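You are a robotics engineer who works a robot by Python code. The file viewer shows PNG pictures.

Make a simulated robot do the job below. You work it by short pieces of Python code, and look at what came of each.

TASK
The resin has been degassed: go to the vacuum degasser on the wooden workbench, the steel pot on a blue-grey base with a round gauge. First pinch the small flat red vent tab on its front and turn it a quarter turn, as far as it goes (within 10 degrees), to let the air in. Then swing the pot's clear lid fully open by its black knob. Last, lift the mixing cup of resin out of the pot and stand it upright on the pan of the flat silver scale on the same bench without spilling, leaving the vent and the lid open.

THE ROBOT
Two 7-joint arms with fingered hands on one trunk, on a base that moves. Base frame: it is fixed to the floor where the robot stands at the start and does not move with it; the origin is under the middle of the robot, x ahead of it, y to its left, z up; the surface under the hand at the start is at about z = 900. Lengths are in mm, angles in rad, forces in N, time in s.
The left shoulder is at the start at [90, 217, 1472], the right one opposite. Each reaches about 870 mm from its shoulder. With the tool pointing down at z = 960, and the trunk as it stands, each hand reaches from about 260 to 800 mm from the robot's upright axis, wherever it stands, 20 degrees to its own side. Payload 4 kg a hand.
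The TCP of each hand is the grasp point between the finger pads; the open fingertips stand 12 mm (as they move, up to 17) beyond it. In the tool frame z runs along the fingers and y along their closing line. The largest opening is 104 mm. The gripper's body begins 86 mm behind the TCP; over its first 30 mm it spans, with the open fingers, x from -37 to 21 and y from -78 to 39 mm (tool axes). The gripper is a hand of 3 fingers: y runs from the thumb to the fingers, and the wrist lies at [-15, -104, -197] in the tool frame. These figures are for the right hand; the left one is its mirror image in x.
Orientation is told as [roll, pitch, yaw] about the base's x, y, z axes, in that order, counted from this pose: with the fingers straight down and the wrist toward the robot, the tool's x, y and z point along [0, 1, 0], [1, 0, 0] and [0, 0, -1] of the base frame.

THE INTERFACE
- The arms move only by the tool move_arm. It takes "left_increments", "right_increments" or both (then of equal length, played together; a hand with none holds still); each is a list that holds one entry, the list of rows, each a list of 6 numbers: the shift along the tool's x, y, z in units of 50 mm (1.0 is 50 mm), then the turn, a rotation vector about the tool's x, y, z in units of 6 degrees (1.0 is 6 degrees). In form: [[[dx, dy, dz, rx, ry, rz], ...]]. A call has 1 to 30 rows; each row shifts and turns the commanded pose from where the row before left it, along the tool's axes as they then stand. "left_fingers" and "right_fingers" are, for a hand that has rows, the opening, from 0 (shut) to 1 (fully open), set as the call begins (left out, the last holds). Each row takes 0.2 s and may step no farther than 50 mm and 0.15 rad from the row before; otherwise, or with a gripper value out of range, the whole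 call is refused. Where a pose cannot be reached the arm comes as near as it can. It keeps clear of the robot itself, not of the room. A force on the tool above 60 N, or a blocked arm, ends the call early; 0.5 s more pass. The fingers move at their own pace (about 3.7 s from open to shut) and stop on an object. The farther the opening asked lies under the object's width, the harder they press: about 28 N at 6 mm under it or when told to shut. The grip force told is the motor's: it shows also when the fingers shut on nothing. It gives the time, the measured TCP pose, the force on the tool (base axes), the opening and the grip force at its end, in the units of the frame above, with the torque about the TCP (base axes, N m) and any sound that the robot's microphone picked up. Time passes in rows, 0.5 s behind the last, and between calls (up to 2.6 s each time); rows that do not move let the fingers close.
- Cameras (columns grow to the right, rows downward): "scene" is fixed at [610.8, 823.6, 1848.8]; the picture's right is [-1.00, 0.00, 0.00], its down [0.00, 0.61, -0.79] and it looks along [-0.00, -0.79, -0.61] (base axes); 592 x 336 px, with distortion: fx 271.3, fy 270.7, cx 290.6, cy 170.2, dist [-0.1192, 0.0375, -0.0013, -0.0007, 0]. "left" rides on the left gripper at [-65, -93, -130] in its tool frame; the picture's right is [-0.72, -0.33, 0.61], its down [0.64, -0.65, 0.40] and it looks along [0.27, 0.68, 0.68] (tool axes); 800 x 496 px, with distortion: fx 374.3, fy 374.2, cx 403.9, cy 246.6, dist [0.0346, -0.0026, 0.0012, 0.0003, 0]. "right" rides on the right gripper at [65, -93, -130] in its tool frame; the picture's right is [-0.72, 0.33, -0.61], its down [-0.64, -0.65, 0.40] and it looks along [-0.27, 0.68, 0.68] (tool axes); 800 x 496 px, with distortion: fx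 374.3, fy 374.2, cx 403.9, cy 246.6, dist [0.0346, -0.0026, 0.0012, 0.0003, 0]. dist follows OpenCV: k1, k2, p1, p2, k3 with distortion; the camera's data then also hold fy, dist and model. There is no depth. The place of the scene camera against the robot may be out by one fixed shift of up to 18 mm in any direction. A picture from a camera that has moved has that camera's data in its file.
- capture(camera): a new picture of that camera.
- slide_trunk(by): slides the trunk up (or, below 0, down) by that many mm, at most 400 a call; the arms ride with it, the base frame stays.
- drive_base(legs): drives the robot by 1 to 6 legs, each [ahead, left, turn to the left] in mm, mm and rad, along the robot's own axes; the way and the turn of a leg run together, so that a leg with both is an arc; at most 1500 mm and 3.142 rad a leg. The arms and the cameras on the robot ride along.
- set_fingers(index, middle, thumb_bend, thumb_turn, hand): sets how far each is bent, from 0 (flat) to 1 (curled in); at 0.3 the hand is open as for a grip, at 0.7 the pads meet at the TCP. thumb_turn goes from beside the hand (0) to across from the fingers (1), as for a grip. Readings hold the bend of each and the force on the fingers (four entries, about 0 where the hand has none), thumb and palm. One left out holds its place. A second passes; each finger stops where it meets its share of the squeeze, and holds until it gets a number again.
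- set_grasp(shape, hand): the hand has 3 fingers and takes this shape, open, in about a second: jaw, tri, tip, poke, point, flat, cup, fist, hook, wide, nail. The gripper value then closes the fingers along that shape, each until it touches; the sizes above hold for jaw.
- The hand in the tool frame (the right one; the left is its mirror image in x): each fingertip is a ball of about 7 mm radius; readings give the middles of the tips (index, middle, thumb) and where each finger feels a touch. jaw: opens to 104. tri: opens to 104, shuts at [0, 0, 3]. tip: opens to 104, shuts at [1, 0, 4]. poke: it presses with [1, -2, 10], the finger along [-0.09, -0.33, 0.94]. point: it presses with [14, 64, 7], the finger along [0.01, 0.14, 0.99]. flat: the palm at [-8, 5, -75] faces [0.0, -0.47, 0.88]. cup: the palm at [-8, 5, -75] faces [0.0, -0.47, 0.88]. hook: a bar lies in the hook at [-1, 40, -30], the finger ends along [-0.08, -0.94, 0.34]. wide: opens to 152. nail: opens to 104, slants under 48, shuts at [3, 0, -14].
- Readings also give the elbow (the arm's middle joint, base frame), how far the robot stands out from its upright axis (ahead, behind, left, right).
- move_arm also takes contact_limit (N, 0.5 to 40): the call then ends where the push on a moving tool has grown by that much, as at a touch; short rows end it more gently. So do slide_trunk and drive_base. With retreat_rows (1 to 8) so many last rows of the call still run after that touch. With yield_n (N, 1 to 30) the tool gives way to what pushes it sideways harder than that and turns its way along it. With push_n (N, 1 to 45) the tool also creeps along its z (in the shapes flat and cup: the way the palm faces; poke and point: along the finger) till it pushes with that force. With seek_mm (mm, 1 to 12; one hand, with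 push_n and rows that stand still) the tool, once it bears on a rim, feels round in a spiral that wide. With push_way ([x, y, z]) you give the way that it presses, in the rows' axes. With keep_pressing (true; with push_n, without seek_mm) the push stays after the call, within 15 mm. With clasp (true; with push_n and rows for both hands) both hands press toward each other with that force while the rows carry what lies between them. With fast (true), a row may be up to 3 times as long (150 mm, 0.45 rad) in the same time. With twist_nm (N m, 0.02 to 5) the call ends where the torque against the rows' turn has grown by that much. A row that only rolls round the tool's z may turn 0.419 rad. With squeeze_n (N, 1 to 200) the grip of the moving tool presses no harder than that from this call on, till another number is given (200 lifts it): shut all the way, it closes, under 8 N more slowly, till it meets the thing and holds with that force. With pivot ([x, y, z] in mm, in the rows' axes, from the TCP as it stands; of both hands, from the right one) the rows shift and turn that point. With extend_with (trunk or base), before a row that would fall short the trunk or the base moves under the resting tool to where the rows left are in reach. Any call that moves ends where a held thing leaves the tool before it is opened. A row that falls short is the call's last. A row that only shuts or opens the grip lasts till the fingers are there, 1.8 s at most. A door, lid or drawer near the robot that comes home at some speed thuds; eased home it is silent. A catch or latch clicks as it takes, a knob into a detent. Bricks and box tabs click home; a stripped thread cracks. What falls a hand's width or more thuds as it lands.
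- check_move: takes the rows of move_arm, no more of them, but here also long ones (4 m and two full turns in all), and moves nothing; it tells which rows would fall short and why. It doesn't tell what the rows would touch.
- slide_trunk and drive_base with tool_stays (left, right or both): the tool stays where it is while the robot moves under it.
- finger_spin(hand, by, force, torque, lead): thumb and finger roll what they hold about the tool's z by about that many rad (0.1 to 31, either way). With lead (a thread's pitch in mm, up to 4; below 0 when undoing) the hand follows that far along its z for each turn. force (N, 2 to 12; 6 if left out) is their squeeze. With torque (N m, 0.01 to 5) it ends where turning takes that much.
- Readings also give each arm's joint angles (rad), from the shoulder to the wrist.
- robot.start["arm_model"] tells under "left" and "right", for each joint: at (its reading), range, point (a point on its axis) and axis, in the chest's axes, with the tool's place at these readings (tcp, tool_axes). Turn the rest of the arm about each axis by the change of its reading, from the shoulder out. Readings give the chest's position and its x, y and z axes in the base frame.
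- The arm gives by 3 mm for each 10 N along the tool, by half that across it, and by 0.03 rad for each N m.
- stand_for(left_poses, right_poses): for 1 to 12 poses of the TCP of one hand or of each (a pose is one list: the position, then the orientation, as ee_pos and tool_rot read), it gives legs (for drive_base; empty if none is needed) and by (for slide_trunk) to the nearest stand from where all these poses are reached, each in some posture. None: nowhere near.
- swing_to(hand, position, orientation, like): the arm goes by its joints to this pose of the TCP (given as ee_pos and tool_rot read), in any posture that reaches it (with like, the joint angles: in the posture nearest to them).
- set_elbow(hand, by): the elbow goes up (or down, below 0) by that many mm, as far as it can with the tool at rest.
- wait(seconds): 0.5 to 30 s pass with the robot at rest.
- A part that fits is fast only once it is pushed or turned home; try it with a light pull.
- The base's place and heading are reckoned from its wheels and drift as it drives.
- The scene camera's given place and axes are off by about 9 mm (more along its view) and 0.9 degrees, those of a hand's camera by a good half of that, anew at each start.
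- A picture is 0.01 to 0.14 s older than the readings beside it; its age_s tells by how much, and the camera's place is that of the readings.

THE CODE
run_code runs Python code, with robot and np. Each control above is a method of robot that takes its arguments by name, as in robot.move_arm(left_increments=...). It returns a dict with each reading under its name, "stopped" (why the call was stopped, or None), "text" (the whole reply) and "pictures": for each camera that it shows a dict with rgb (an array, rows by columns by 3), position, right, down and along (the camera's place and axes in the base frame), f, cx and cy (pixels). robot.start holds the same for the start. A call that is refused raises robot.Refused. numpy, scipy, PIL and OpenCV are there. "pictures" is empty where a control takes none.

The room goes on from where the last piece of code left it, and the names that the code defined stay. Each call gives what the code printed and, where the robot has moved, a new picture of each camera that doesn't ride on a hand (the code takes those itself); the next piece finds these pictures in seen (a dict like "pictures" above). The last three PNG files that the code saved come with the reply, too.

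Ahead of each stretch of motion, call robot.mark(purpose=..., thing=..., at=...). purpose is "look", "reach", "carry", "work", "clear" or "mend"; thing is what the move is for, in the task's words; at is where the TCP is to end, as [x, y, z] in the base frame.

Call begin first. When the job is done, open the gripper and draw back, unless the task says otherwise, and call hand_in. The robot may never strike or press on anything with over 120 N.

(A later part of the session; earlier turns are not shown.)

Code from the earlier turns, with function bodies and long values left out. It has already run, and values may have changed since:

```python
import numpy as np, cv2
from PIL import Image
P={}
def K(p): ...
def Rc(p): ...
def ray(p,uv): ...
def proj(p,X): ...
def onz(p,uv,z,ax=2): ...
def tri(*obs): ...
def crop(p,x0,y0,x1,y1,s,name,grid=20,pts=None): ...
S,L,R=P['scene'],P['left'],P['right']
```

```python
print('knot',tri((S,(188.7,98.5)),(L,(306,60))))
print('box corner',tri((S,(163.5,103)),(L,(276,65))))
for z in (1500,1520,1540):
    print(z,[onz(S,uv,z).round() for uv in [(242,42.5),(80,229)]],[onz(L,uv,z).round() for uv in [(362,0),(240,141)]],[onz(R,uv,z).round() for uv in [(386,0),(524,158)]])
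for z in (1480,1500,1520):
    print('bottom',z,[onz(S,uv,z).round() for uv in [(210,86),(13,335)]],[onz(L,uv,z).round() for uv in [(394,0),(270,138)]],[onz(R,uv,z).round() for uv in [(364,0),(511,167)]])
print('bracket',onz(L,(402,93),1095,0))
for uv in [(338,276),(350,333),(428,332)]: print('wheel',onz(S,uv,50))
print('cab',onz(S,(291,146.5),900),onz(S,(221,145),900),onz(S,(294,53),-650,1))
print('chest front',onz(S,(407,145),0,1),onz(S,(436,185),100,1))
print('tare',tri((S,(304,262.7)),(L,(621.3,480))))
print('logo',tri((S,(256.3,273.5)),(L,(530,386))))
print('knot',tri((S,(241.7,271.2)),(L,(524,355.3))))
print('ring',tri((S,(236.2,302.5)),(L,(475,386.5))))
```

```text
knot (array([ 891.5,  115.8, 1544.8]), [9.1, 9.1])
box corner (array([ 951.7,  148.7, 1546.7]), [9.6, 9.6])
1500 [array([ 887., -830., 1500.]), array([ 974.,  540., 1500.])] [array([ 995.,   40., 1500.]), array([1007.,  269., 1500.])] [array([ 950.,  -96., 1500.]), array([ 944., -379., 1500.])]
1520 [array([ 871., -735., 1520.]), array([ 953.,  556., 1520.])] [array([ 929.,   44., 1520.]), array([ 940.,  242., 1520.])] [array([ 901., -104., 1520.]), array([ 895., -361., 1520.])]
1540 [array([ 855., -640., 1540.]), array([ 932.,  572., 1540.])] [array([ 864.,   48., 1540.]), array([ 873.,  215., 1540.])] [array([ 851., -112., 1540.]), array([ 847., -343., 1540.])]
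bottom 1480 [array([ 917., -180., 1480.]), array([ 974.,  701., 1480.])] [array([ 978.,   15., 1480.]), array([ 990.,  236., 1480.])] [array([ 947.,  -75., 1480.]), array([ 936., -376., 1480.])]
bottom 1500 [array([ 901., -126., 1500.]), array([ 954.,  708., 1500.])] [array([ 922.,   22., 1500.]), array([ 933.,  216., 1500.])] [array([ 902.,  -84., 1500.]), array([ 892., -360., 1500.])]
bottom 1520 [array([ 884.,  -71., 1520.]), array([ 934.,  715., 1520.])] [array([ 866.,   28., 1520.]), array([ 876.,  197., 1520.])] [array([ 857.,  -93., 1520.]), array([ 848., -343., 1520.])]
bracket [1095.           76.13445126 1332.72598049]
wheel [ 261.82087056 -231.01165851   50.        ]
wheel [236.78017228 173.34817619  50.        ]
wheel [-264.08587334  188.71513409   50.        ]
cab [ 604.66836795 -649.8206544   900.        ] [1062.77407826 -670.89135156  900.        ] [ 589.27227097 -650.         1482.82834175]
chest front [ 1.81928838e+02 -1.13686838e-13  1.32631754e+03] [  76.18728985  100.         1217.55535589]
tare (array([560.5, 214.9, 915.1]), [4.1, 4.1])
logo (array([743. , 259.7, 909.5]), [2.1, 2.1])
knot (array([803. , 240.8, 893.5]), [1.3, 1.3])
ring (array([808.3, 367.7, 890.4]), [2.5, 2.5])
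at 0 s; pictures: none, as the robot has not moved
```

```python
from scipy.spatial.transform import Rotation as Ro, Slerp
from scipy.optimize import least_squares
np.set_printoptions(suppress=True,precision=3,linewidth=160)
print('edge R',onz(R,(0,437),900),onz(R,(103,495),900),'edge L')
AM=robot.start['arm_model']
def rv(v): return Ro.from_rotvec(v).as_matrix()
def rod(a,t):
    Kk=np.array([[0,-a[2],a[1]],[a[2],0,-a[0]],[-a[1],a[0],0]]);return np.eye(3)+np.sin(t)*Kk+(1-np.cos(t))*Kk@Kk
MD={h:{k:np.array(v,float) for k,v in AM[h].items()} for h in AM}
for h in MD: MD[h]['axis']/=np.linalg.norm(MD[h]['axis'],axis=1)[:,None]
def fk(q,ch,h='right'):
    m=MD[h];Rr=ch[1].copy();t=ch[0].copy();pts=[]
    for i in range(7):
        p=m['point'][i];pts.append(Rr@p+t)
        Q=rod(m['axis'][i],q[i]-m['at'][i]);t=t+Rr@(p-Q@p);Rr=Rr@Q
    return Rr@m['tcp']+t,Rr@m['tool_axes'].T,np.array(pts)
R0=np.array([[0,1,0],[1,0,0],[0,0,-1.]]).T
def rpy2R(r): return Ro.from_euler('xyz',r).as_matrix()@R0
def R2rpy(M): return Ro.from_matrix(M@R0.T).as_euler('xyz')
def chest(r): return np.array(r['chest position'],float),np.array(r['chest axes'],float).T
def mkch(x,y,h,z): return np.array([x,y,z],float),rv([0,0,h])
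def ik(p,M,ch,q0,h='right',w=2.):
    lo,hi=MD[h]['range'].T
    def f(q):
        t,Q,_=fk(q,ch,h)
        return np.r_[t-p,200*Ro.from_matrix(Q@M.T).as_rotvec(),w*(q-q0),3*((q-(lo+hi)/2)/((hi-lo)/2))**5]
    s=least_squares(f,np.clip(q0,lo+1e-3,hi-1e-3),bounds=(lo,hi),xtol=1e-4,ftol=1e-4)
    return s.x,np.linalg.norm(s.fun[:6])
st=robot.start
q0=np.array(st['right_joint angles']);print(fk(q0,chest(st)))
yaw=-0.062
n=np.array([np.cos(yaw),np.sin(yaw),0]);u=np.array([-np.sin(yaw),np.cos(yaw),0]);Z=np.array([0,0,1.])
def interp(p0,M0,p1,M1,N):
    sl=Slerp([0,1],Ro.from_matrix([M0,M1]));return [(p0+(p1-p0)*s,sl(s).as_matrix()) for s in np.arange(1,N+1)/N]
def sim(path,ch,q,every=3,show=True):
    worst=0
    for i,(p,M) in enumerate(path):
        q,e=ik(p,M,ch,q);worst=max(worst,e)
        if show and (i%every==every-1 or i==len(path)-1):
            pts=fk(q,ch)[2];print(i,p.round(),q.round(2),'e%.1f'%e,'el',pts[3].round(),'wr',pts[5].round())
    return q,worst
tab=np.array([545,-237,975.])
def Mvent(tilt,pitch):
    M=np.array([Z,-u,n]).T
    return rv(u*np.radians(pitch))@rv(Z*np.radians(tilt))@M
for dz in (0,-150,-250):
    ch=mkch(2.5,-1,0,1445+dz);print('dz',dz)
    Mv=Mvent(17,10)
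    p0,M0,_=fk(q0,ch)
    q,_=sim(interp(p0,M0,tab-80*n,Mv,16)+[(tab,Mv)],ch,q0,4)
    for s in (1,-1):
        print('turn','CW' if s>0 else 'CCW')
        sim([(tab,rv(n*s*a)@Mv) for a in np.radians(np.arange(10,91,10))],ch,q,5)
```

```text
edge R [433.782 -96.355 900.   ] [ 425.439 -254.345  900.   ] edge L
(array([ 505.304, -250.988, 1588.981]), array([[ 0.003,  1.   ,  0.001],
       [ 1.   , -0.003,  0.   ],
       [ 0.   ,  0.001, -1.   ]]), array([[  68.703, -155.201, 1445.651],
       [  89.357, -218.917, 1466.046],
       [ 138.07 , -297.576, 1491.842],
       [ 266.09 , -465.238, 1573.022],
       [ 321.338, -415.469, 1649.558],
       [ 400.739, -265.778, 1786.082],
       [ 433.867, -265.927, 1742.251]]))
dz 0
3 [ 495. -246. 1437.] [ 1.26  1.8  -0.83  2.38 -1.82  1.14 -1.64] e0.1 el [ 137. -523. 1560.] wr [ 342. -279. 1597.]
7 [ 485. -242. 1283.] [ 0.02  0.8  -0.01  2.51 -2.79  1.34 -1.67] e19.4 el [ 104. -455. 1224.] wr [ 313. -279. 1395.]
11 [ 475. -237. 1129.] [-0.49 -0.4   0.1   2.26 -2.86  0.51 -2.56] e4.1 el [ -31.  -98. 1167.] wr [ 259. -234. 1189.]
15 [ 465. -232.  975.] [-0.44 -0.15 -0.1   1.59 -2.22 -0.42 -2.61] e0.1 el [ -36. -170. 1146.] wr [ 250. -176.  998.]
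16 [ 545. -237.  975.] [-0.2  -0.17  0.01  1.43 -2.13 -0.39 -2.71] e0.1 el [  37. -172. 1131.] wr [ 330. -181.  998.]
turn CW
4 [ 545. -237.  975.] [-0.12  0.39 -0.5   1.55 -1.04 -0.57 -2.35] e0.0 el [  55. -333. 1144.] wr [ 328. -214. 1022.]
8 [ 545. -237.  975.] [-0.16  0.36 -0.38  1.53 -1.06 -0.19 -1.73] e0.0 el [  41. -329. 1143.] wr [ 326. -247. 1017.]
turn CCW
4 [ 545. -237.  975.] [-0.14 -0.14  0.02  1.23 -2.67 -0.74 -3.  ] e0.2 el [  57. -181. 1128.] wr [ 330. -179.  958.]
8 [ 545. -237.  975.] [-0.    0.12 -0.12  0.91 -2.86 -1.07 -3.  ] e69.7 el [  99. -259. 1128.] wr [ 332. -258.  907.]
dz -150
3 [ 495. -246. 1324.] [ 1.41  1.79 -0.87  2.32 -1.72  1.21 -1.7 ] e0.1 el [ 140. -520. 1418.] wr [ 342. -279. 1484.]
7 [ 485. -242. 1208.] [ 0.24  1.31 -0.    2.51 -2.41  1.33 -1.32] e24.5 el [ 143. -531. 1227.] wr [ 319. -284. 1333.]
11 [ 475. -237. 1091.] [-0.35 -0.4   0.18  2.51 -2.86  0.86 -2.51] e23.6 el [   6. -104. 1005.] wr [ 256. -257. 1136.]
15 [ 465. -232.  975.] [-0.61 -0.4  -0.01  2.11 -2.86  0.06 -2.19] e20.1 el [ -57.  -91. 1030.] wr [ 242. -198.  983.]
16 [ 545. -237.  975.] [-0.29 -0.4   0.17  1.93 -2.86  0.12 -2.22] e27.9 el [  20. -104. 1002.] wr [ 322. -212.  976.]
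turn CW
4 [ 545. -237.  975.] [-0.26 -0.4   0.2   2.04 -2.86  0.56 -1.37] e14.2 el [  28. -105. 1001.] wr [ 324. -230. 1011.]
8 [ 545. -237.  975.] [-0.28 -0.17  0.09  2.05 -2.7   0.65 -0.6 ] e0.1 el [  14. -174.  983.] wr [ 326. -247. 1017.]
turn CCW
4 [ 545. -237.  975.] [-0.3  -0.34  0.08  1.83 -2.86 -0.27 -3.  ] e9.2 el [  17. -118.  997.] wr [ 328. -187.  952.]
8 [ 545. -237.  975.] [-0.26  0.22 -0.08  1.75 -2.86 -0.42 -3.  ] e79.6 el [  11. -291.  987.] wr [ 327. -286.  930.]
dz -250
3 [ 495. -246. 1249.] [ 1.51  1.77 -0.9   2.27 -1.67  1.25 -1.74] e0.0 el [ 145. -517. 1323.] wr [ 342. -279. 1409.]
7 [ 485. -242. 1158.] [-0.82  1.95  1.02  2.51 -2.34  1.04 -0.84] e1.8 el [ 102. -519. 1319.] wr [ 295. -267. 1271.]
11 [ 475. -237. 1066.] [-1.13  2.45  0.86  2.51 -2.86  1.47  0.24] e36.0 el [ 233. -447. 1345.] wr [ 295. -207. 1140.]
15 [ 465. -232.  975.] [-1.15  2.57  0.68  2.51 -2.86  1.48  0.81] e76.3 el [ 259. -425. 1343.] wr [ 280. -217. 1098.]
16 [ 545. -237.  975.] [-1.15  2.57  0.71  2.35 -2.86  1.33  0.75] e75.7 el [ 260. -424. 1343.] wr [ 332. -227. 1100.]
turn CW
4 [ 545. -237.  975.] [-1.15  2.57  0.71  2.33 -2.86  1.08  1.54] e55.2 el [ 260. -424. 1343.] wr [ 339. -230. 1100.]
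8 [ 545. -237.  975.] [-1.15  2.57  0.76  2.3  -2.86  0.93  2.15] e68.9 el [ 260. -423. 1344.] wr [ 350. -223. 1109.]
turn CCW
4 [ 545. -237.  975.] [-1.15  2.57  0.78  2.36 -2.86  1.51 -0.09] e109.8 el [ 260. -423. 1345.] wr [ 333. -212. 1113.]
8 [ 545. -237.  975.] [-1.15  2.57  0.87  2.36 -2.86  1.52 -0.82] e139.9 el [ 261. -421. 1346.] wr [ 339. -197. 1130.]
at 0 s; pictures: none, as the robot has not moved
```

```python
def rows_of(p0,M0,path):
    rows=[];p,M=p0,M0
    for p1,M1 in path:
        rows.append([float(v) for v in np.r_[M.T@(p1-p)/50,np.degrees(Ro.from_matrix(M.T@M1).as_rotvec())/6]]);p,M=p1,M1
    return rows
def pose(r,h='right'): return np.array(r[h+'_ee_pos'],float),rpy2R(r[h+'_tool_rot'])
def Mvent2(tilt,pitch):
    M=np.array([-Z,u,n]).T
    return rv(u*np.radians(pitch))@rv(-Z*np.radians(tilt))@M
ch=chest(st);p0,M0=pose(st)
for tilt,pitch in((15,25),(5,35)):
    Mv=Mvent2(tilt,pitch)
    print('rot',np.degrees(Ro.from_matrix(Mv@M0.T).as_rotvec()),'cam',tab+Mv@[65,-93,-130])
    q,_=sim(interp(p0,M0,tab-70*Mv[:,2],Mv,16)+[(tab,Mv)],ch,q0,2)
    for s in (1,-1):
        print('turn','CW' if s>0 else 'CCW')
        tp=[(tab,rv(n*s*a)@Mv) for a in np.radians(np.arange(10,91,10))]
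        sim(tp,ch,q,3)
        print(robot.check_move(right_increments=[rows_of(p0,M0,interp(p0,M0,tab-70*Mv[:,2],Mv,16)+[(tab,Mv)]+tp)])['text'])
```

```text
rot [-60.242 -36.93   67.644] cam [ 378.742 -282.972  979.331]
1 [ 507. -246. 1514.] [ 1.65  1.54 -0.94  2.05 -1.6   1.5  -2.4 ] e0.0 el [ 214. -493. 1580.] wr [ 389. -253. 1703.]
3 [ 504. -242. 1441.] [ 1.56  1.62 -1.06  2.28 -1.79  1.3  -2.42] e0.0 el [ 194. -505. 1568.] wr [ 371. -242. 1621.]
5 [ 501. -237. 1368.] [ 1.38  1.63 -1.11  2.44 -2.1   1.17 -2.41] e0.1 el [ 192. -513. 1546.] wr [ 354. -236. 1536.]
7 [ 498. -233. 1295.] [ 0.79  1.47 -0.75  2.51 -2.49  1.21 -2.56] e0.5 el [ 200. -523. 1455.] wr [ 338. -233. 1451.]
9 [ 495. -229. 1222.] [ 0.38  1.26 -0.63  2.5  -2.86  1.16 -2.84] e0.7 el [ 172. -517. 1354.] wr [ 323. -234. 1366.]
11 [ 491. -224. 1149.] [ 0.36  1.28 -0.76  2.38 -2.86  0.92 -3.  ] e34.7 el [ 166. -519. 1355.] wr [ 338. -251. 1316.]
13 [ 488. -220. 1076.] [ 0.66  1.3  -1.19  2.23 -2.86  0.76 -3.  ] e72.6 el [ 210. -511. 1383.] wr [ 363. -253. 1269.]
15 [ 485. -215. 1004.] [ 0.95  1.17 -1.61  2.04 -2.86  0.67 -3.  ] e108.1 el [ 272. -477. 1392.] wr [ 390. -236. 1215.]
16 [ 545. -237.  975.] [ 0.97  1.08 -1.64  1.77 -2.86  0.48 -3.  ] e101.9 el [ 290. -460. 1379.] wr [ 443. -261. 1179.]
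turn CW
2 [ 545. -237.  975.] [ 0.36  1.07 -1.    1.55 -2.86 -0.2  -3.  ] e92.2 el [ 179. -487. 1292.] wr [ 417. -367. 1111.]
5 [ 545. -237.  975.] [ 0.11  0.73 -0.66  1.2  -2.86 -0.77 -3.  ] e50.1 el [ 127. -423. 1199.] wr [ 374. -381.  998.]
8 [ 545. -237.  975.] [ 0.11  0.48 -0.61  0.93 -2.68 -1.13 -3.  ] e0.1 el [ 129. -358. 1159.] wr [ 348. -331.  925.]
right hand would fall short: row 9, 10, 11, 12, 13, 14, 15, 16, 17, 18, 19, 20, 21, 22, 23, 24, 25, 26 (row 9: joint 4, 7 at its end (1 is at the shoulder); short by 12.0 mm and 0.035 rad; another posture of the arm reaches the last pose; with extend_with the robot looks for a place from which the rows are in reach)
right fingertips at the last pose, as now bent (base frame): [[557.0, -225.0, 1032.0], [565.0, -240.0, 1033.0], [530.0, -242.0, 920.0]]
turn CCW
2 [ 545. -237.  975.] [ 1.48  0.34 -2.57  1.7  -2.86  1.19 -2.39] e55.4 el [ 406. -233. 1412.] wr [ 380. -144. 1104.]
5 [ 545. -237.  975.] [ 1.39  0.32 -2.57  1.64 -2.86  1.31 -2.82] e7.8 el [ 399. -237. 1379.] wr [ 363. -149. 1072.]
8 [ 545. -237.  975.] [ 1.31  0.23 -2.57  1.54 -2.72  1.49 -3.  ] e59.1 el [ 390. -215. 1348.] wr [ 348. -125. 1042.]
right hand would fall short: row 9, 10, 11, 12, 13, 14, 15, 16, 17, 18, 19, 20, 21, 22, 23, 24, 25, 26 (row 9: joint 4, 7 at its end (1 is at the shoulder); short by 12.0 mm and 0.035 rad; another posture of the arm reaches the last pose; with extend_with the robot looks for a place from which the rows are in reach)
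right fingertips at the last pose, as now bent (base frame): [[556.0, -251.0, 922.0], [565.0, -237.0, 921.0], [531.0, -231.0, 1035.0]]
rot [-47.107 -37.307  76.753] cam [ 390.243 -308.865 1000.685]
1 [ 508. -248. 1515.] [ 1.61  1.55 -0.9   2.04 -1.58  1.48 -2.43] e0.0 el [ 211. -496. 1576.] wr [ 390. -262. 1705.]
3 [ 505. -245. 1444.] [ 1.49  1.66 -0.99  2.25 -1.72  1.23 -2.49] e0.0 el [ 182. -511. 1564.] wr [ 375. -261. 1625.]
5 [ 502. -242. 1372.] [ 1.31  1.71 -1.05  2.4  -1.98  1.02 -2.52] e0.1 el [ 168. -520. 1547.] wr [ 360. -263. 1544.]
7 [ 499. -239. 1301.] [ 1.05  1.69 -1.05  2.48 -2.35  0.87 -2.53] e0.1 el [ 167. -527. 1519.] wr [ 348. -267. 1463.]
9 [ 497. -236. 1229.] [ 0.65  1.57 -0.9   2.46 -2.71  0.78 -2.64] e0.2 el [ 166. -534. 1460.] wr [ 338. -274. 1382.]
11 [ 494. -233. 1158.] [ 0.24  1.36 -0.68  2.35 -2.86  0.67 -3.  ] e3.7 el [ 138. -531. 1371.] wr [ 334. -284. 1306.]
13 [ 491. -230. 1086.] [ 0.6   1.41 -1.17  2.19 -2.86  0.45 -3.  ] e41.0 el [ 185. -525. 1403.] wr [ 362. -297. 1262.]
15 [ 488. -227. 1015.] [ 0.94  1.29 -1.63  1.99 -2.86  0.3  -3.  ] e77.4 el [ 247. -498. 1413.] wr [ 395. -294. 1214.]
16 [ 545. -237.  975.] [ 0.95  1.13 -1.67  1.69 -2.86  0.15 -3.  ] e73.0 el [ 278. -471. 1385.] wr [ 448. -307. 1168.]
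turn CW
2 [ 545. -237.  975.] [ 0.43  1.04 -1.11  1.38 -2.86 -0.52 -3.  ] e63.4 el [ 194. -479. 1290.] wr [ 425. -395. 1082.]
5 [ 545. -237.  975.] [ 0.24  0.68 -0.8   0.93 -2.86 -1.11 -3.  ] e22.2 el [ 166. -407. 1197.] wr [ 389. -397.  966.]
8 [ 545. -237.  975.] [ 0.44  0.34 -1.12  0.21 -2.33 -1.7  -2.78] e3.7 el [ 225. -294. 1170.] wr [ 375. -356.  893.]
right hand would fall short: row 12, 13, 14, 15, 16, 17, 18, 19, 20, 21, 22, 23, 24, 25, 26 (row 12: joint 5, 7 at its end (1 is at the shoulder); short by 5.0 mm and 0.017 rad; the last pose is in reach with the trunk moved by -100.0 mm; with extend_with the robot looks for a place from which the rows are in reach)
right fingertips at the last pose, as now bent (base frame): [[547.0, -228.0, 1035.0], [557.0, -241.0, 1036.0], [541.0, -239.0, 918.0]]
turn CCW
2 [ 545. -237.  975.] [ 1.31  0.86 -2.11  1.77 -2.86  0.72 -3.  ] e48.6 el [ 360. -388. 1420.] wr [ 430. -204. 1166.]
5 [ 545. -237.  975.] [ 1.49  0.42 -2.53  1.71 -2.79  1.05 -2.84] e0.1 el [ 406. -256. 1421.] wr [ 390. -158. 1115.]
8 [ 545. -237.  975.] [ 1.42  0.22 -2.57  1.59 -2.53  1.32 -3.  ] e50.9 el [ 400. -201. 1381.] wr [ 369. -112. 1074.]
right hand would fall short: row 12, 13, 14, 15, 16, 17, 18, 19, 20, 21, 22, 23, 24, 25, 26 (row 12: joint 5, 7 at its end (1 is at the shoulder); short by 5.0 mm and 0.017 rad; another posture of the arm reaches the last pose; with extend_with the robot looks for a place from which the rows are in reach)
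right fingertips at the last pose, as now bent (base frame): [[546.0, -247.0, 920.0], [557.0, -234.0, 919.0], [541.0, -235.0, 1036.0]]
at 0 s; pictures: scene
```

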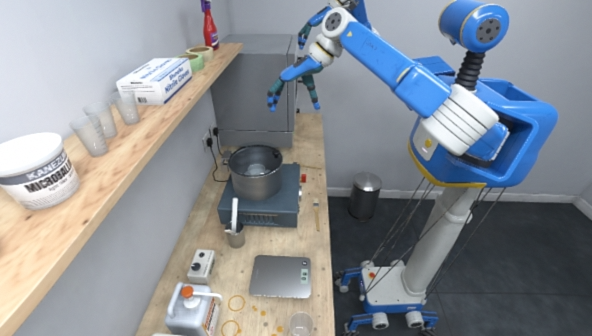

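```python
lo,hi=MD['right']['range'].T
def simq(path,ch,q):
    Q=[];E=[]
    for p,M in path:
        q,e=ik(p,M,ch,q);Q.append(q);E.append(e)
    return np.array(Q),max(E)
for nm,Mv in (('thumbL 17,10',Mvent(17,10)),('thumbL 17,0',Mvent(17,0)),('thumbR 17,20',Mvent2(17,20))):
  print(nm,'cam',(tab+Mv@[65,-93,-130]).round())
  seen_=[]
  for q5 in (-2,-0.7,0.7,2):
   for q6 in (-.6,.6):
    for q7 in (-2,0,2):
      q,e=ik(tab,Mv,ch,np.array([-0.1,0.4,-0.4,1.45,q5,q6,q7]))
      if e>1 or any(np.abs(q-s).max()<0.5 for s in seen_): continue
      seen_.append(q)
      out=[]
      for s in (1,-1):
        Q,E=simq([(tab,rv(n*s*a)@Mv) for a in np.radians(np.arange(10,101,10))],ch,q);out.append((Q[-1].round(2),round(E,1)))
      print('  ',q.round(2),'CW',*out[0],'CCW',*out[1])
```

```text
thumbL 17,10 cam [ 410. -178. 1065.]
   [-0.2  -0.13 -0.03  1.43 -2.04 -0.43 -2.76] CW [-0.19  0.28 -0.27  1.51 -1.05 -0.03 -1.66] 0.3 CCW [ 0.08  0.19 -0.19  0.76 -2.86 -1.2  -3.  ] 92.6
   [ 0.14  0.56 -0.96  1.45 -1.09 -1.2  -2.76] CW [ 0.15  0.76 -1.    1.53 -1.21 -0.61 -0.86] 0.0 CCW [ 0.46  0.1  -2.57  0.03 -0.39 -1.67 -3.  ] 85.0
   [-0.2  -0.25  0.11  1.43  0.77  0.33  0.58] CW [-0.19  0.28 -0.27  1.51  2.1   0.03  1.46] 0.1 CCW [-0.02  0.22 -0.45  1.09  0.76  1.07 -0.66] 0.0
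   [-0.17 -0.38  0.28  1.43  0.22  0.26  0.99] CW [-0.19  0.28 -0.27  1.51  2.1   0.03  1.46] 0.2 CCW [-0.03  0.2  -0.41  1.09  0.71  1.05 -0.64] 0.1
   [-0.18  0.04 -0.22  1.43  1.39  0.59  0.26] CW [-0.19  0.28 -0.27  1.51  2.09  0.03  1.47] 0.0 CCW [-0.    0.26 -0.53  1.09  0.86  1.1  -0.7 ] 0.0
thumbL 17,0 cam [ 397. -177. 1040.]
   [-0.11  0.1  -0.31  1.25 -2.   -0.78 -2.48] CW [-0.17  0.26 -0.35  1.54 -1.09 -0.29 -1.59] 0.0 CCW [ 0.    0.31 -0.29  0.98 -2.86 -1.01 -3.  ] 69.9
   [-0.1  -0.36  0.35  1.25 -0.04  0.53  1.31] CW [-0.19  0.22 -0.31  1.54  2.08  0.25  1.48] 0.1 CCW [-0.08  0.2  -0.27  1.14  0.39  0.91 -0.36] 0.0
   [ 0.06  0.39 -0.78  1.26 -1.48 -1.12 -2.55] CW [-0.05  0.5  -0.65  1.55 -1.1  -0.54 -1.27] 0.0 CCW [ 0.    0.31 -0.29  0.98 -2.86 -1.01 -3.  ] 69.9
   [-0.14 -0.15  0.04  1.25  0.57  0.59  0.93] CW [-0.18  0.23 -0.32  1.54  2.08  0.26  1.49] 0.0 CCW [-0.07  0.23 -0.33  1.14  0.47  0.92 -0.4 ] 0.0
   [-0.11  0.1  -0.31  1.25  1.14  0.78  0.66] CW [-0.18  0.24 -0.33  1.54  2.06  0.27  1.53] 0.0 CCW [-0.04  0.31 -0.46  1.14  0.66  0.97 -0.49] 0.0
thumbR 17,20 cam [ 378. -278.  966.]
   [-0.11  0.54 -0.45  1.68 -0.37 -0.14 -0.61] CW [ 0.03  0.32 -0.35  0.94  0.28  1.09  0.28] 0.0 CCW [ 0.14  0.38 -0.86  1.37 -1.04 -1.16 -1.44] 0.0
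   [ 0.01  0.74 -0.7   1.68 -0.99 -0.3   0.24] CW [ 0.    0.15  0.    0.93 -0.17  1.08  0.48] 0.1 CCW [ 0.36  0.51 -1.21  1.38 -0.78 -1.36 -1.27] 0.0
   [-0.18  0.35 -0.26  1.67 -2.41  0.19  1.24] CW [ 0.48  0.67 -1.61  1.02 -1.58 -1.52  3.  ] 8.1 CCW [-0.07  0.07 -0.4   1.36 -1.42 -0.8  -1.59] 20.0
   [-0.21  0.06  0.    1.67 -2.09  0.42  0.63] CW [ 0.01  0.09  0.13  0.94 -0.32  1.09  0.55] 0.0 CCW [-0.07  0.07 -0.4   1.36 -1.42 -0.8  -1.59] 20.0
   [-0.15  0.46 -0.36  1.67  0.18 -0.13 -1.24] CW [ 0.11  0.47 -0.68  0.94  0.68  1.16  0.12] 0.0 CCW [ 0.    0.21 -0.58  1.36 -1.26 -0.95 -1.55] 0.0
   [-0.18  0.35 -0.25  1.67  0.74 -0.19 -1.92] CW [ 0.18  0.55 -0.92  0.95  0.93  1.24  0.04] 0.0 CCW [-0.03  0.16 -0.52  1.36 -1.32 -0.9  -1.57] 0.0
   [-0.1   0.57 -0.49  1.68  2.57  0.16  2.78] CW [ 0.44  0.04  0.33  0.03  2.86 -1.66  3.  ] 102.8 CCW [ 0.02  0.23 -0.61  1.36  1.91  0.98  1.6 ] 0.1
   [ 0.22  0.9  -1.04  1.69  2.07  0.53 -2.58] CW [ 0.28  0.61 -1.17  0.95  1.17  1.34 -0.03] 0.0 CCW [ 1.1   0.45 -2.57  1.42  2.86  1.5  -3.  ] 123.8
at 0 s; pictures: none, as the robot has not moved
```

```python
Mv=Mvent(17,8)
pre=tab-75*Mv[:,2]+[0,0,10]
for seed in ([-0.3,0.1,-0.25,1.6,1.39,0.59,0.26],[-0.3,0.3,-0.5,1.6,1.7,0.8,0.1],[-0.1,0.5,-0.9,1.6,2.0,1.1,0.2]):
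    qt,e=ik(pre,Mv,ch,np.array(seed));print('target',pre,qt,e)
    for s in np.linspace(0,1,11):
        t,M,pts=fk(q0+(qt-q0)*s,ch);d=(pre-p0)/np.linalg.norm(pre-p0);off=(t-p0)-d*((t-p0)@d)
        print('  %.1f'%s,t.round(),'off',np.linalg.norm(off).round(),'wr',pts[5].round(),'el',pts[3].round())
H=np.array([891,-148,1169.])
def lidR(th): return rv(u*np.radians(th))
def Mknob(psi,tilt):
    M=np.array([-Z,-n,u]).T   # x down, thumb toward the hinge, fingers point left
    return rv(-n*np.radians(tilt))@rv(-Z*np.radians(psi))@M
k0=H-219*n+24*Z
Mk=Mknob(25,8);print(np.linalg.det(Mk),'wrist',Mk@[-15,-104,-197],'cam',Mk@[65,-93,-130])
for stand in ((140,-420,1.51,1445),(140,-350,1.51,1400),(100,-300,1.2,1400),(100,-150,-0.06,1400)):
    c2=mkch(*stand);print(stand)
    path=[(H+lidR(t)@(k0-H),lidR(t)@Mk) for t in range(0,116,5)]
    q,e=ik(*path[0],c2,np.array([0,1.2,-0.6,1.9,0,0.3,-0.3]),w=.3);print(q,e,fk(q,c2)[2][3])
    sim(path,c2,q,3)
```

```text
target [ 472.753 -254.485  994.982] [-0.383  0.153 -0.31   1.646  1.398  0.643  0.321] 0.0031398158574002973
  0.0 [ 505. -251. 1589.] off 5.0 wr [ 401. -266. 1786.] el [ 266. -465. 1573.]
  0.1 [ 490. -165. 1512.] off 88.0 wr [ 463. -257. 1714.] el [ 298. -457. 1524.]
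  0.2 [ 455.  -98. 1476.] off 161.0 wr [ 509. -251. 1630.] el [ 316. -448. 1465.]
  0.3 [ 433.  -59. 1477.] off 205.0 wr [ 536. -247. 1538.] el [ 318. -439. 1400.]
  0.4 [ 442.  -52. 1491.] off 209.0 wr [ 544. -245. 1443.] el [ 303. -427. 1333.]
  0.5 [ 483.  -75. 1487.] off 178.0 wr [ 533. -243. 1348.] el [ 271. -411. 1270.]
  0.6 [ 536. -118. 1443.] off 138.0 wr [ 504. -240. 1259.] el [ 224. -392. 1215.]
  0.7 [ 575. -167. 1356.] off 116.0 wr [ 459. -234. 1178.] el [ 166. -367. 1173.]
  0.8 [ 581. -211. 1239.] off 102.0 wr [ 401. -226. 1108.] el [ 101. -337. 1146.]
  0.9 [ 546. -241. 1112.] off 66.0 wr [ 332. -214. 1052.] el [  34. -301. 1135.]
  1.0 [ 473. -254.  995.] off 0.0 wr [ 257. -199. 1010.] el [ -30. -261. 1141.]
target [ 472.753 -254.485  994.982] [-0.306  0.344 -0.499  1.651  1.605  0.851  0.299] 0.010667987753976316
  0.0 [ 505. -251. 1589.] off 5.0 wr [ 401. -266. 1786.] el [ 266. -465. 1573.]
  0.1 [ 484. -173. 1509.] off 81.0 wr [ 462. -260. 1714.] el [ 293. -460. 1528.]
  0.2 [ 446. -112. 1471.] off 151.0 wr [ 508. -256. 1630.] el [ 309. -454. 1473.]
  0.3 [ 420.  -76. 1470.] off 195.0 wr [ 536. -255. 1538.] el [ 311. -448. 1414.]
  0.4 [ 426.  -68. 1484.] off 200.0 wr [ 544. -253. 1442.] el [ 299. -441. 1352.]
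  0.5 [ 464.  -86. 1482.] off 170.0 wr [ 533. -251. 1348.] el [ 272. -431. 1294.]
  0.6 [ 516. -124. 1444.] off 129.0 wr [ 504. -247. 1258.] el [ 231. -417. 1241.]
  0.7 [ 559. -169. 1363.] off 104.0 wr [ 458. -241. 1177.] el [ 179. -399. 1198.]
  0.8 [ 571. -212. 1249.] off 92.0 wr [ 400. -231. 1107.] el [ 120. -377. 1167.]
  0.9 [ 543. -242. 1120.] off 63.0 wr [ 331. -217. 1051.] el [  55. -349. 1150.]
  1.0 [ 473. -254.  995.] off 0.0 wr [ 257. -199. 1010.] el [  -9. -317. 1147.]
target [ 472.753 -254.485  994.982] [-0.132  0.585 -0.808  1.661  1.849  1.149  0.354] 0.005823896713512964
  0.0 [ 505. -251. 1589.] off 5.0 wr [ 401. -266. 1786.] el [ 266. -465. 1573.]
  0.1 [ 477. -183. 1506.] off 74.0 wr [ 462. -262. 1715.] el [ 288. -463. 1533.]
  0.2 [ 434. -129. 1466.] off 140.0 wr [ 507. -261. 1632.] el [ 301. -460. 1486.]
  0.3 [ 403.  -97. 1464.] off 184.0 wr [ 535. -260. 1541.] el [ 304. -458. 1435.]
  0.4 [ 404.  -87. 1477.] off 192.0 wr [ 543. -260. 1446.] el [ 296. -455. 1383.]
  0.5 [ 438. -100. 1478.] off 165.0 wr [ 533. -258. 1352.] el [ 277. -450. 1331.]
  0.6 [ 490. -130. 1447.] off 122.0 wr [ 505. -254. 1262.] el [ 246. -443. 1283.]
  0.7 [ 538. -169. 1375.] off 92.0 wr [ 460. -246. 1180.] el [ 206. -434. 1240.]
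  0.8 [ 560. -209. 1265.] off 82.0 wr [ 402. -235. 1109.] el [ 158. -421. 1206.]
  0.9 [ 540. -240. 1132.] off 60.0 wr [ 333. -219. 1052.] el [ 103. -404. 1181.]
  1.0 [ 473. -254.  995.] off 0.0 wr [ 257. -199. 1010.] el [  45. -384. 1167.]
1.0 wrist [  -2.543 -218.504   45.819] cam [  19.089 -166.143  -42.5  ]
(140, -420, 1.51, 1445)
[-0.101  2.023 -1.372  2.114  1.435  1.338 -1.618] 0.00859473500377935 [ 668.548 -380.393 1559.253]
2 [ 680. -135. 1231.] [-0.06  2.14 -1.41  2.13  1.4   1.4  -1.35] e0.0 el [ 654. -378. 1593.] wr [ 685. -354. 1274.]
5 [ 703. -136. 1283.] [ 0.07  2.27 -1.53  2.09  1.35  1.47 -0.92] e0.0 el [ 632. -388. 1628.] wr [ 719. -356. 1320.]
8 [ 739. -139. 1328.] [ 0.23  2.32 -1.63  1.96  1.31  1.51 -0.47] e0.0 el [ 621. -406. 1640.] wr [ 764. -359. 1356.]
11 [ 785. -141. 1362.] [ 0.36  2.3  -1.7   1.76  1.31  1.55 -0.04] e0.0 el [ 625. -418. 1632.] wr [ 816. -362. 1379.]
14 [ 839. -145. 1383.] [ 0.47  2.22 -1.78  1.51  1.34  1.59  0.38] e0.0 el [ 642. -418. 1606.] wr [ 872. -366. 1388.]
17 [ 896. -148. 1389.] [ 0.47  2.05 -1.84  1.18  1.47  1.67  0.8 ] e0.0 el [ 665. -397. 1564.] wr [ 929. -369. 1382.]
20 [ 953. -152. 1381.] [ 0.15  1.79 -1.62  0.72  1.66  1.69  1.27] e0.0 el [ 687. -377. 1488.] wr [ 982. -373. 1362.]
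23 [1005. -155. 1357.] [ 0.08  1.49 -1.49  0.19  1.66  1.55  1.74] e18.8 el [ 685. -372. 1390.] wr [1001. -377. 1333.]
(140, -350, 1.51, 1400)
[ 0.014  2.172 -1.705  2.186  1.291  1.522 -1.578] 0.017203187598196244 [ 647.76  -319.678 1557.857]
2 [ 680. -135. 1231.] [ 0.05  2.29 -1.73  2.19  1.25  1.57 -1.3 ] e0.0 el [ 628. -323. 1589.] wr [ 685. -354. 1274.]
5 [ 703. -136. 1283.] [ 0.13  2.41 -1.77  2.12  1.22  1.64 -0.85] e0.1 el [ 602. -334. 1619.] wr [ 719. -356. 1320.]
8 [ 739. -139. 1328.] [ 0.22  2.46 -1.8   1.97  1.23  1.7  -0.39] e0.1 el [ 591. -348. 1627.] wr [ 764. -359. 1356.]
11 [ 785. -141. 1362.] [ 0.37  2.44 -1.86  1.76  1.26  1.72  0.05] e0.0 el [ 597. -366. 1615.] wr [ 816. -362. 1379.]
14 [ 839. -145. 1383.] [ 0.57  2.35 -1.96  1.49  1.28  1.71  0.49] e0.0 el [ 618. -378. 1584.] wr [ 872. -366. 1388.]
17 [ 896. -148. 1389.] [ 0.72  2.18 -2.12  1.16  1.41  1.76  0.9 ] e0.1 el [ 649. -361. 1540.] wr [ 929. -369. 1382.]
20 [ 953. -152. 1381.] [ 0.09  1.86 -1.84  0.72  1.89  1.87  1.38] e0.1 el [ 682. -320. 1465.] wr [ 982. -373. 1362.]
23 [1005. -155. 1357.] [-0.15  1.55 -1.52  0.19  1.89  1.65  1.83] e17.6 el [ 685. -338. 1367.] wr [1002. -375. 1330.]
(100, -300, 1.2, 1400)
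[-0.514  0.389  0.861  2.064 -1.177  1.227  0.478] 0.005407441885153569 [ 402.912 -505.635 1145.702]
2 [ 680. -135. 1231.] [-0.47  0.45  0.93  2.06 -1.12  1.25  0.73] e0.0 el [ 427. -501. 1151.] wr [ 685. -354. 1274.]
5 [ 703. -136. 1283.] [-0.42  0.6   1.    1.99 -1.01  1.24  1.06] e0.0 el [ 472. -497. 1170.] wr [ 719. -356. 1320.]
8 [ 739. -139. 1328.] [-0.37  0.75  1.03  1.83 -0.91  1.24  1.31] e0.0 el [ 516. -490. 1198.] wr [ 763. -359. 1356.]
11 [ 785. -141. 1362.] [-0.31  0.9   1.02  1.61 -0.81  1.24  1.51] e0.0 el [ 555. -479. 1231.] wr [ 816. -362. 1379.]
14 [ 839. -145. 1383.] [-0.24  1.06  0.95  1.32 -0.69  1.27  1.64] e0.0 el [ 590. -462. 1269.] wr [ 872. -366. 1388.]
17 [ 896. -148. 1389.] [-0.1   1.22  0.79  0.93 -0.57  1.35  1.73] e0.0 el [ 621. -430. 1311.] wr [ 929. -369. 1382.]
20 [ 953. -152. 1381.] [ 0.45  1.38  0.43  0.2  -0.64  1.62  1.77] e5.3 el [ 655. -343. 1381.] wr [ 974. -373. 1362.]
23 [1005. -155. 1357.] [ 0.43  1.34  0.52  0.18 -0.72  1.46  1.97] e38.1 el [ 654. -342. 1369.] wr [ 972. -374. 1334.]
(100, -150, -0.06, 1400)
[ 0.964  0.732 -1.075  1.395 -0.442  0.978 -0.032] 0.004358527567853683 [ 416.447 -543.999 1289.922]
2 [ 680. -135. 1231.] [ 1.04  0.75 -1.08  1.37 -0.36  1.02  0.16] e0.0 el [ 427. -542. 1312.] wr [ 685. -354. 1274.]
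5 [ 703. -136. 1283.] [ 1.16  0.72 -1.09  1.24 -0.24  1.11  0.42] e0.0 el [ 447. -526. 1342.] wr [ 719. -356. 1320.]
8 [ 739. -139. 1328.] [ 1.29  0.63 -1.11  0.97 -0.14  1.25  0.68] e0.0 el [ 470. -489. 1368.] wr [ 763. -359. 1356.]
11 [ 785. -141. 1362.] [ 1.47  0.33 -1.13  0.28 -0.06  1.59  0.92] e0.9 el [ 494. -382. 1397.] wr [ 814. -362. 1380.]
14 [ 839. -145. 1383.] [ 1.51  0.31 -1.18  0.19  0.05  1.48  1.17] e37.7 el [ 495. -371. 1405.] wr [ 816. -368. 1391.]
17 [ 896. -148. 1389.] [ 1.51  0.31 -1.23  0.19  0.15  1.3   1.39] e75.8 el [ 495. -372. 1404.] wr [ 816. -370. 1388.]
20 [ 953. -152. 1381.] [ 1.5   0.3  -1.34  0.19  0.31  1.12  1.59] e112.6 el [ 494. -370. 1397.] wr [ 815. -367. 1374.]
23 [1005. -155. 1357.] [ 1.48  0.29 -1.4   0.19  0.42  0.95  1.79] e146.5 el [ 493. -367. 1386.] wr [ 813. -361. 1353.]
at 0 s; pictures: none, as the robot has not moved
```

```python
def show(r,h='right'):
    print('stopped',r['stopped'],'t',r['time'])
    for k in ['ee_pos','tool_rot','contact_force','torque','finger_gap','gripper_force','bend','finger forces','fingertips','joint angles','elbow']: print(' ',k,r.get(h+'_'+k))
    print(' base',r['robot x, y, heading'],'chest',r['chest position'])
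    ex=[l for l in r['text'].split('\n') if not l.startswith(('left_','right_','time','trunk travel','robot x','stands','chest'))]
    print(' ',ex,[ (k,r[k]) for k in r if 'touch' in k])
def snap(c='right',name='r.png'):
    p=robot.capture(camera=c)['pictures'][c];Image.fromarray(p['rgb']).resize((1600,992) if c!='scene' else (1184,672),Image.BICUBIC).save(name);return p
pre=tab-80*Mv[:,2]+[0,0,8]
qt,e=ik(pre,Mv,ch,np.array([-0.22,0.47,-0.66,1.66,1.73,1.0,0.32]));print(qt,e)
robot.mark(purpose='reach',thing='red vent tab',at=pre.tolist())
r=robot.swing_to(hand='right',position=pre.tolist(),orientation=R2rpy(Mv).tolist(),like=qt.tolist())
show(r);R1=snap()
```

```text
[-0.24   0.474 -0.648  1.659  1.722  1.002  0.327] 0.001078886785741566
stopped None t 5.2
  ee_pos [467.7, -255.1, 993.7]
  tool_rot [1.435, 0.045, -1.338]
  contact_force [-0.5, 0.2, 0.2]
  torque [-0.03, 0.01, -0.01]
  finger_gap 103.7
  gripper_force 0.0
  bend [0.3, 0.3, 0.3, 0.97]
  finger forces [0.1, 0.0, 0.1, 0.0, 0.1, 0.1]
  fingertips [[5.5, 58.1, 2.4], [-10.7, 59.6, 4.1], [0.4, -59.0, 2.5]]
  joint angles [-0.271, 0.445, -0.607, 1.67, 1.691, 0.965, 0.318]
  elbow [2.3, -342.0, 1155.4]
 base [3.8, 0.6, 0.001] chest [2.9, -0.3, 1444.7]
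  [] []
at 5 s; pictures: scene, r.png
```

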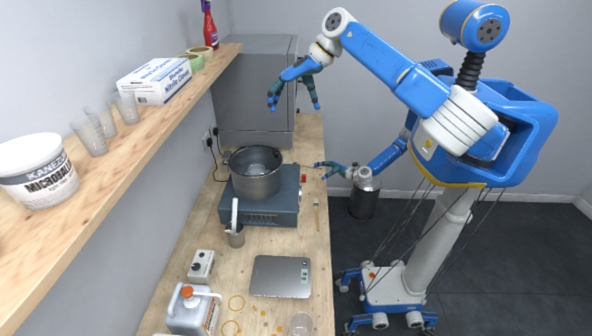

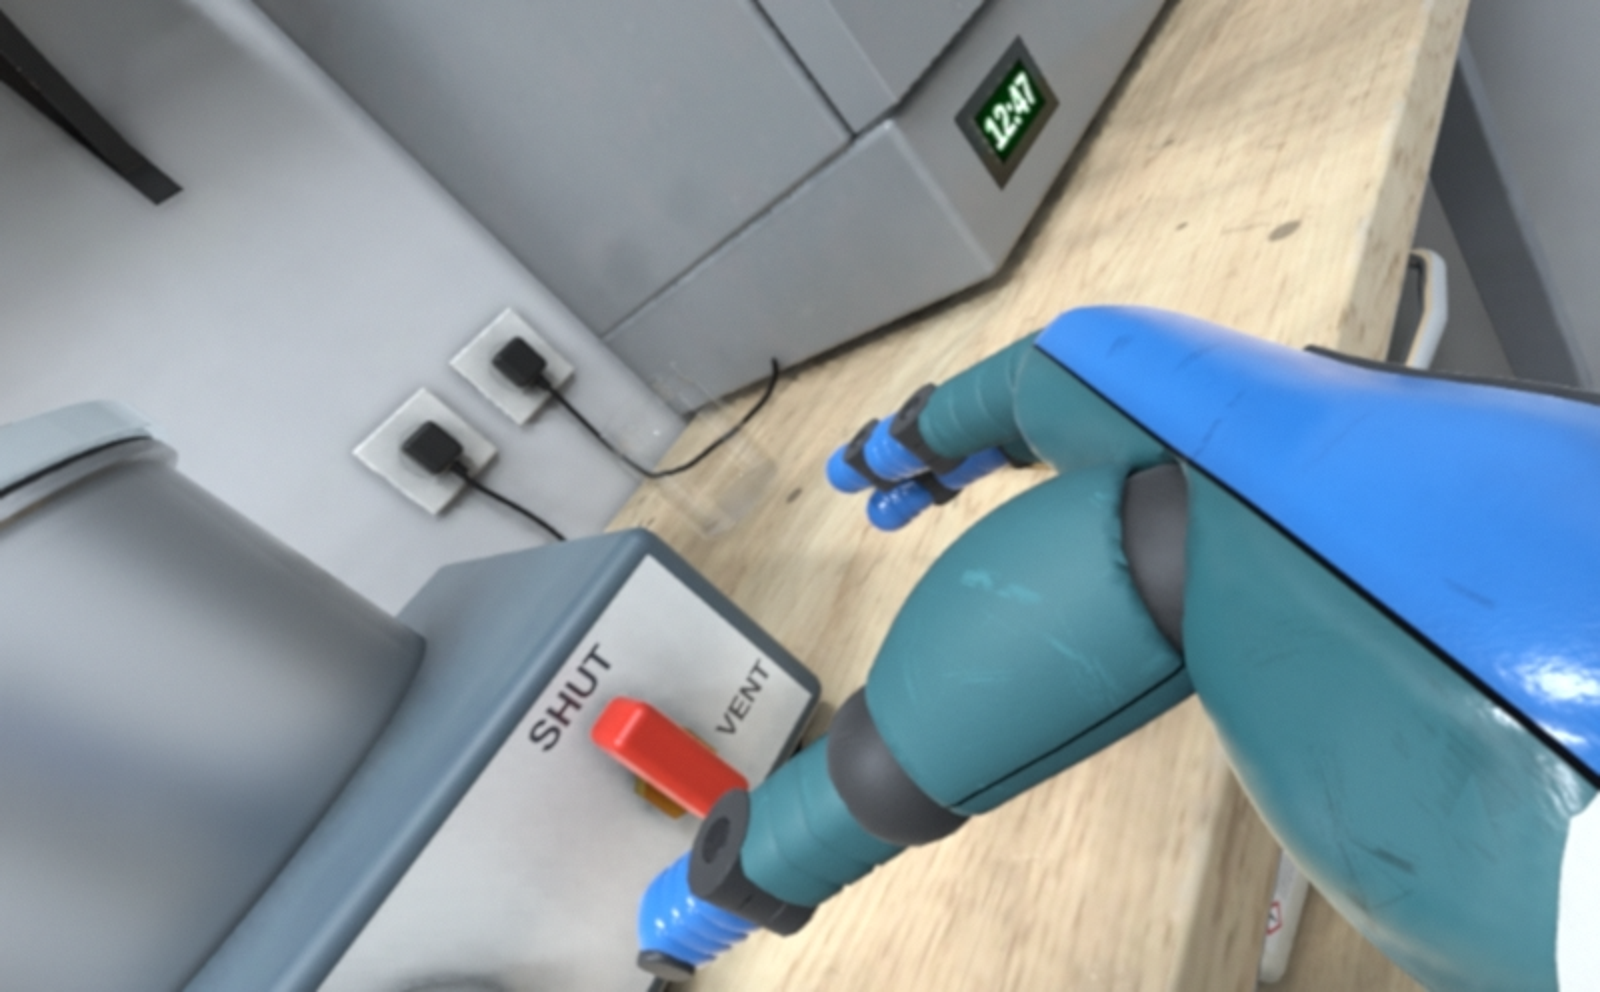

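```python
r1=r;pp,MM=pose(r)
tips=pp+np.array(r['right_fingertips'])@MM.T
print(proj(R1,tips),proj(R1,tab))
crop(R1,240,200,480,496,4,'a.png',10,pts=np.vstack([tips,tab]))
crop(R,140,375,225,430,12,'b.png',5)
S1=seen['scene']
crop(S1,285,150,375,200,12,'c.png',5,pts=np.vstack([tips,tab]))
```

```text
[[424.334 230.399]
 [443.154 248.525]
 [335.521 454.815]] [[327.144 361.063]]
at 5 s; pictures: a.png, b.png, c.png
```

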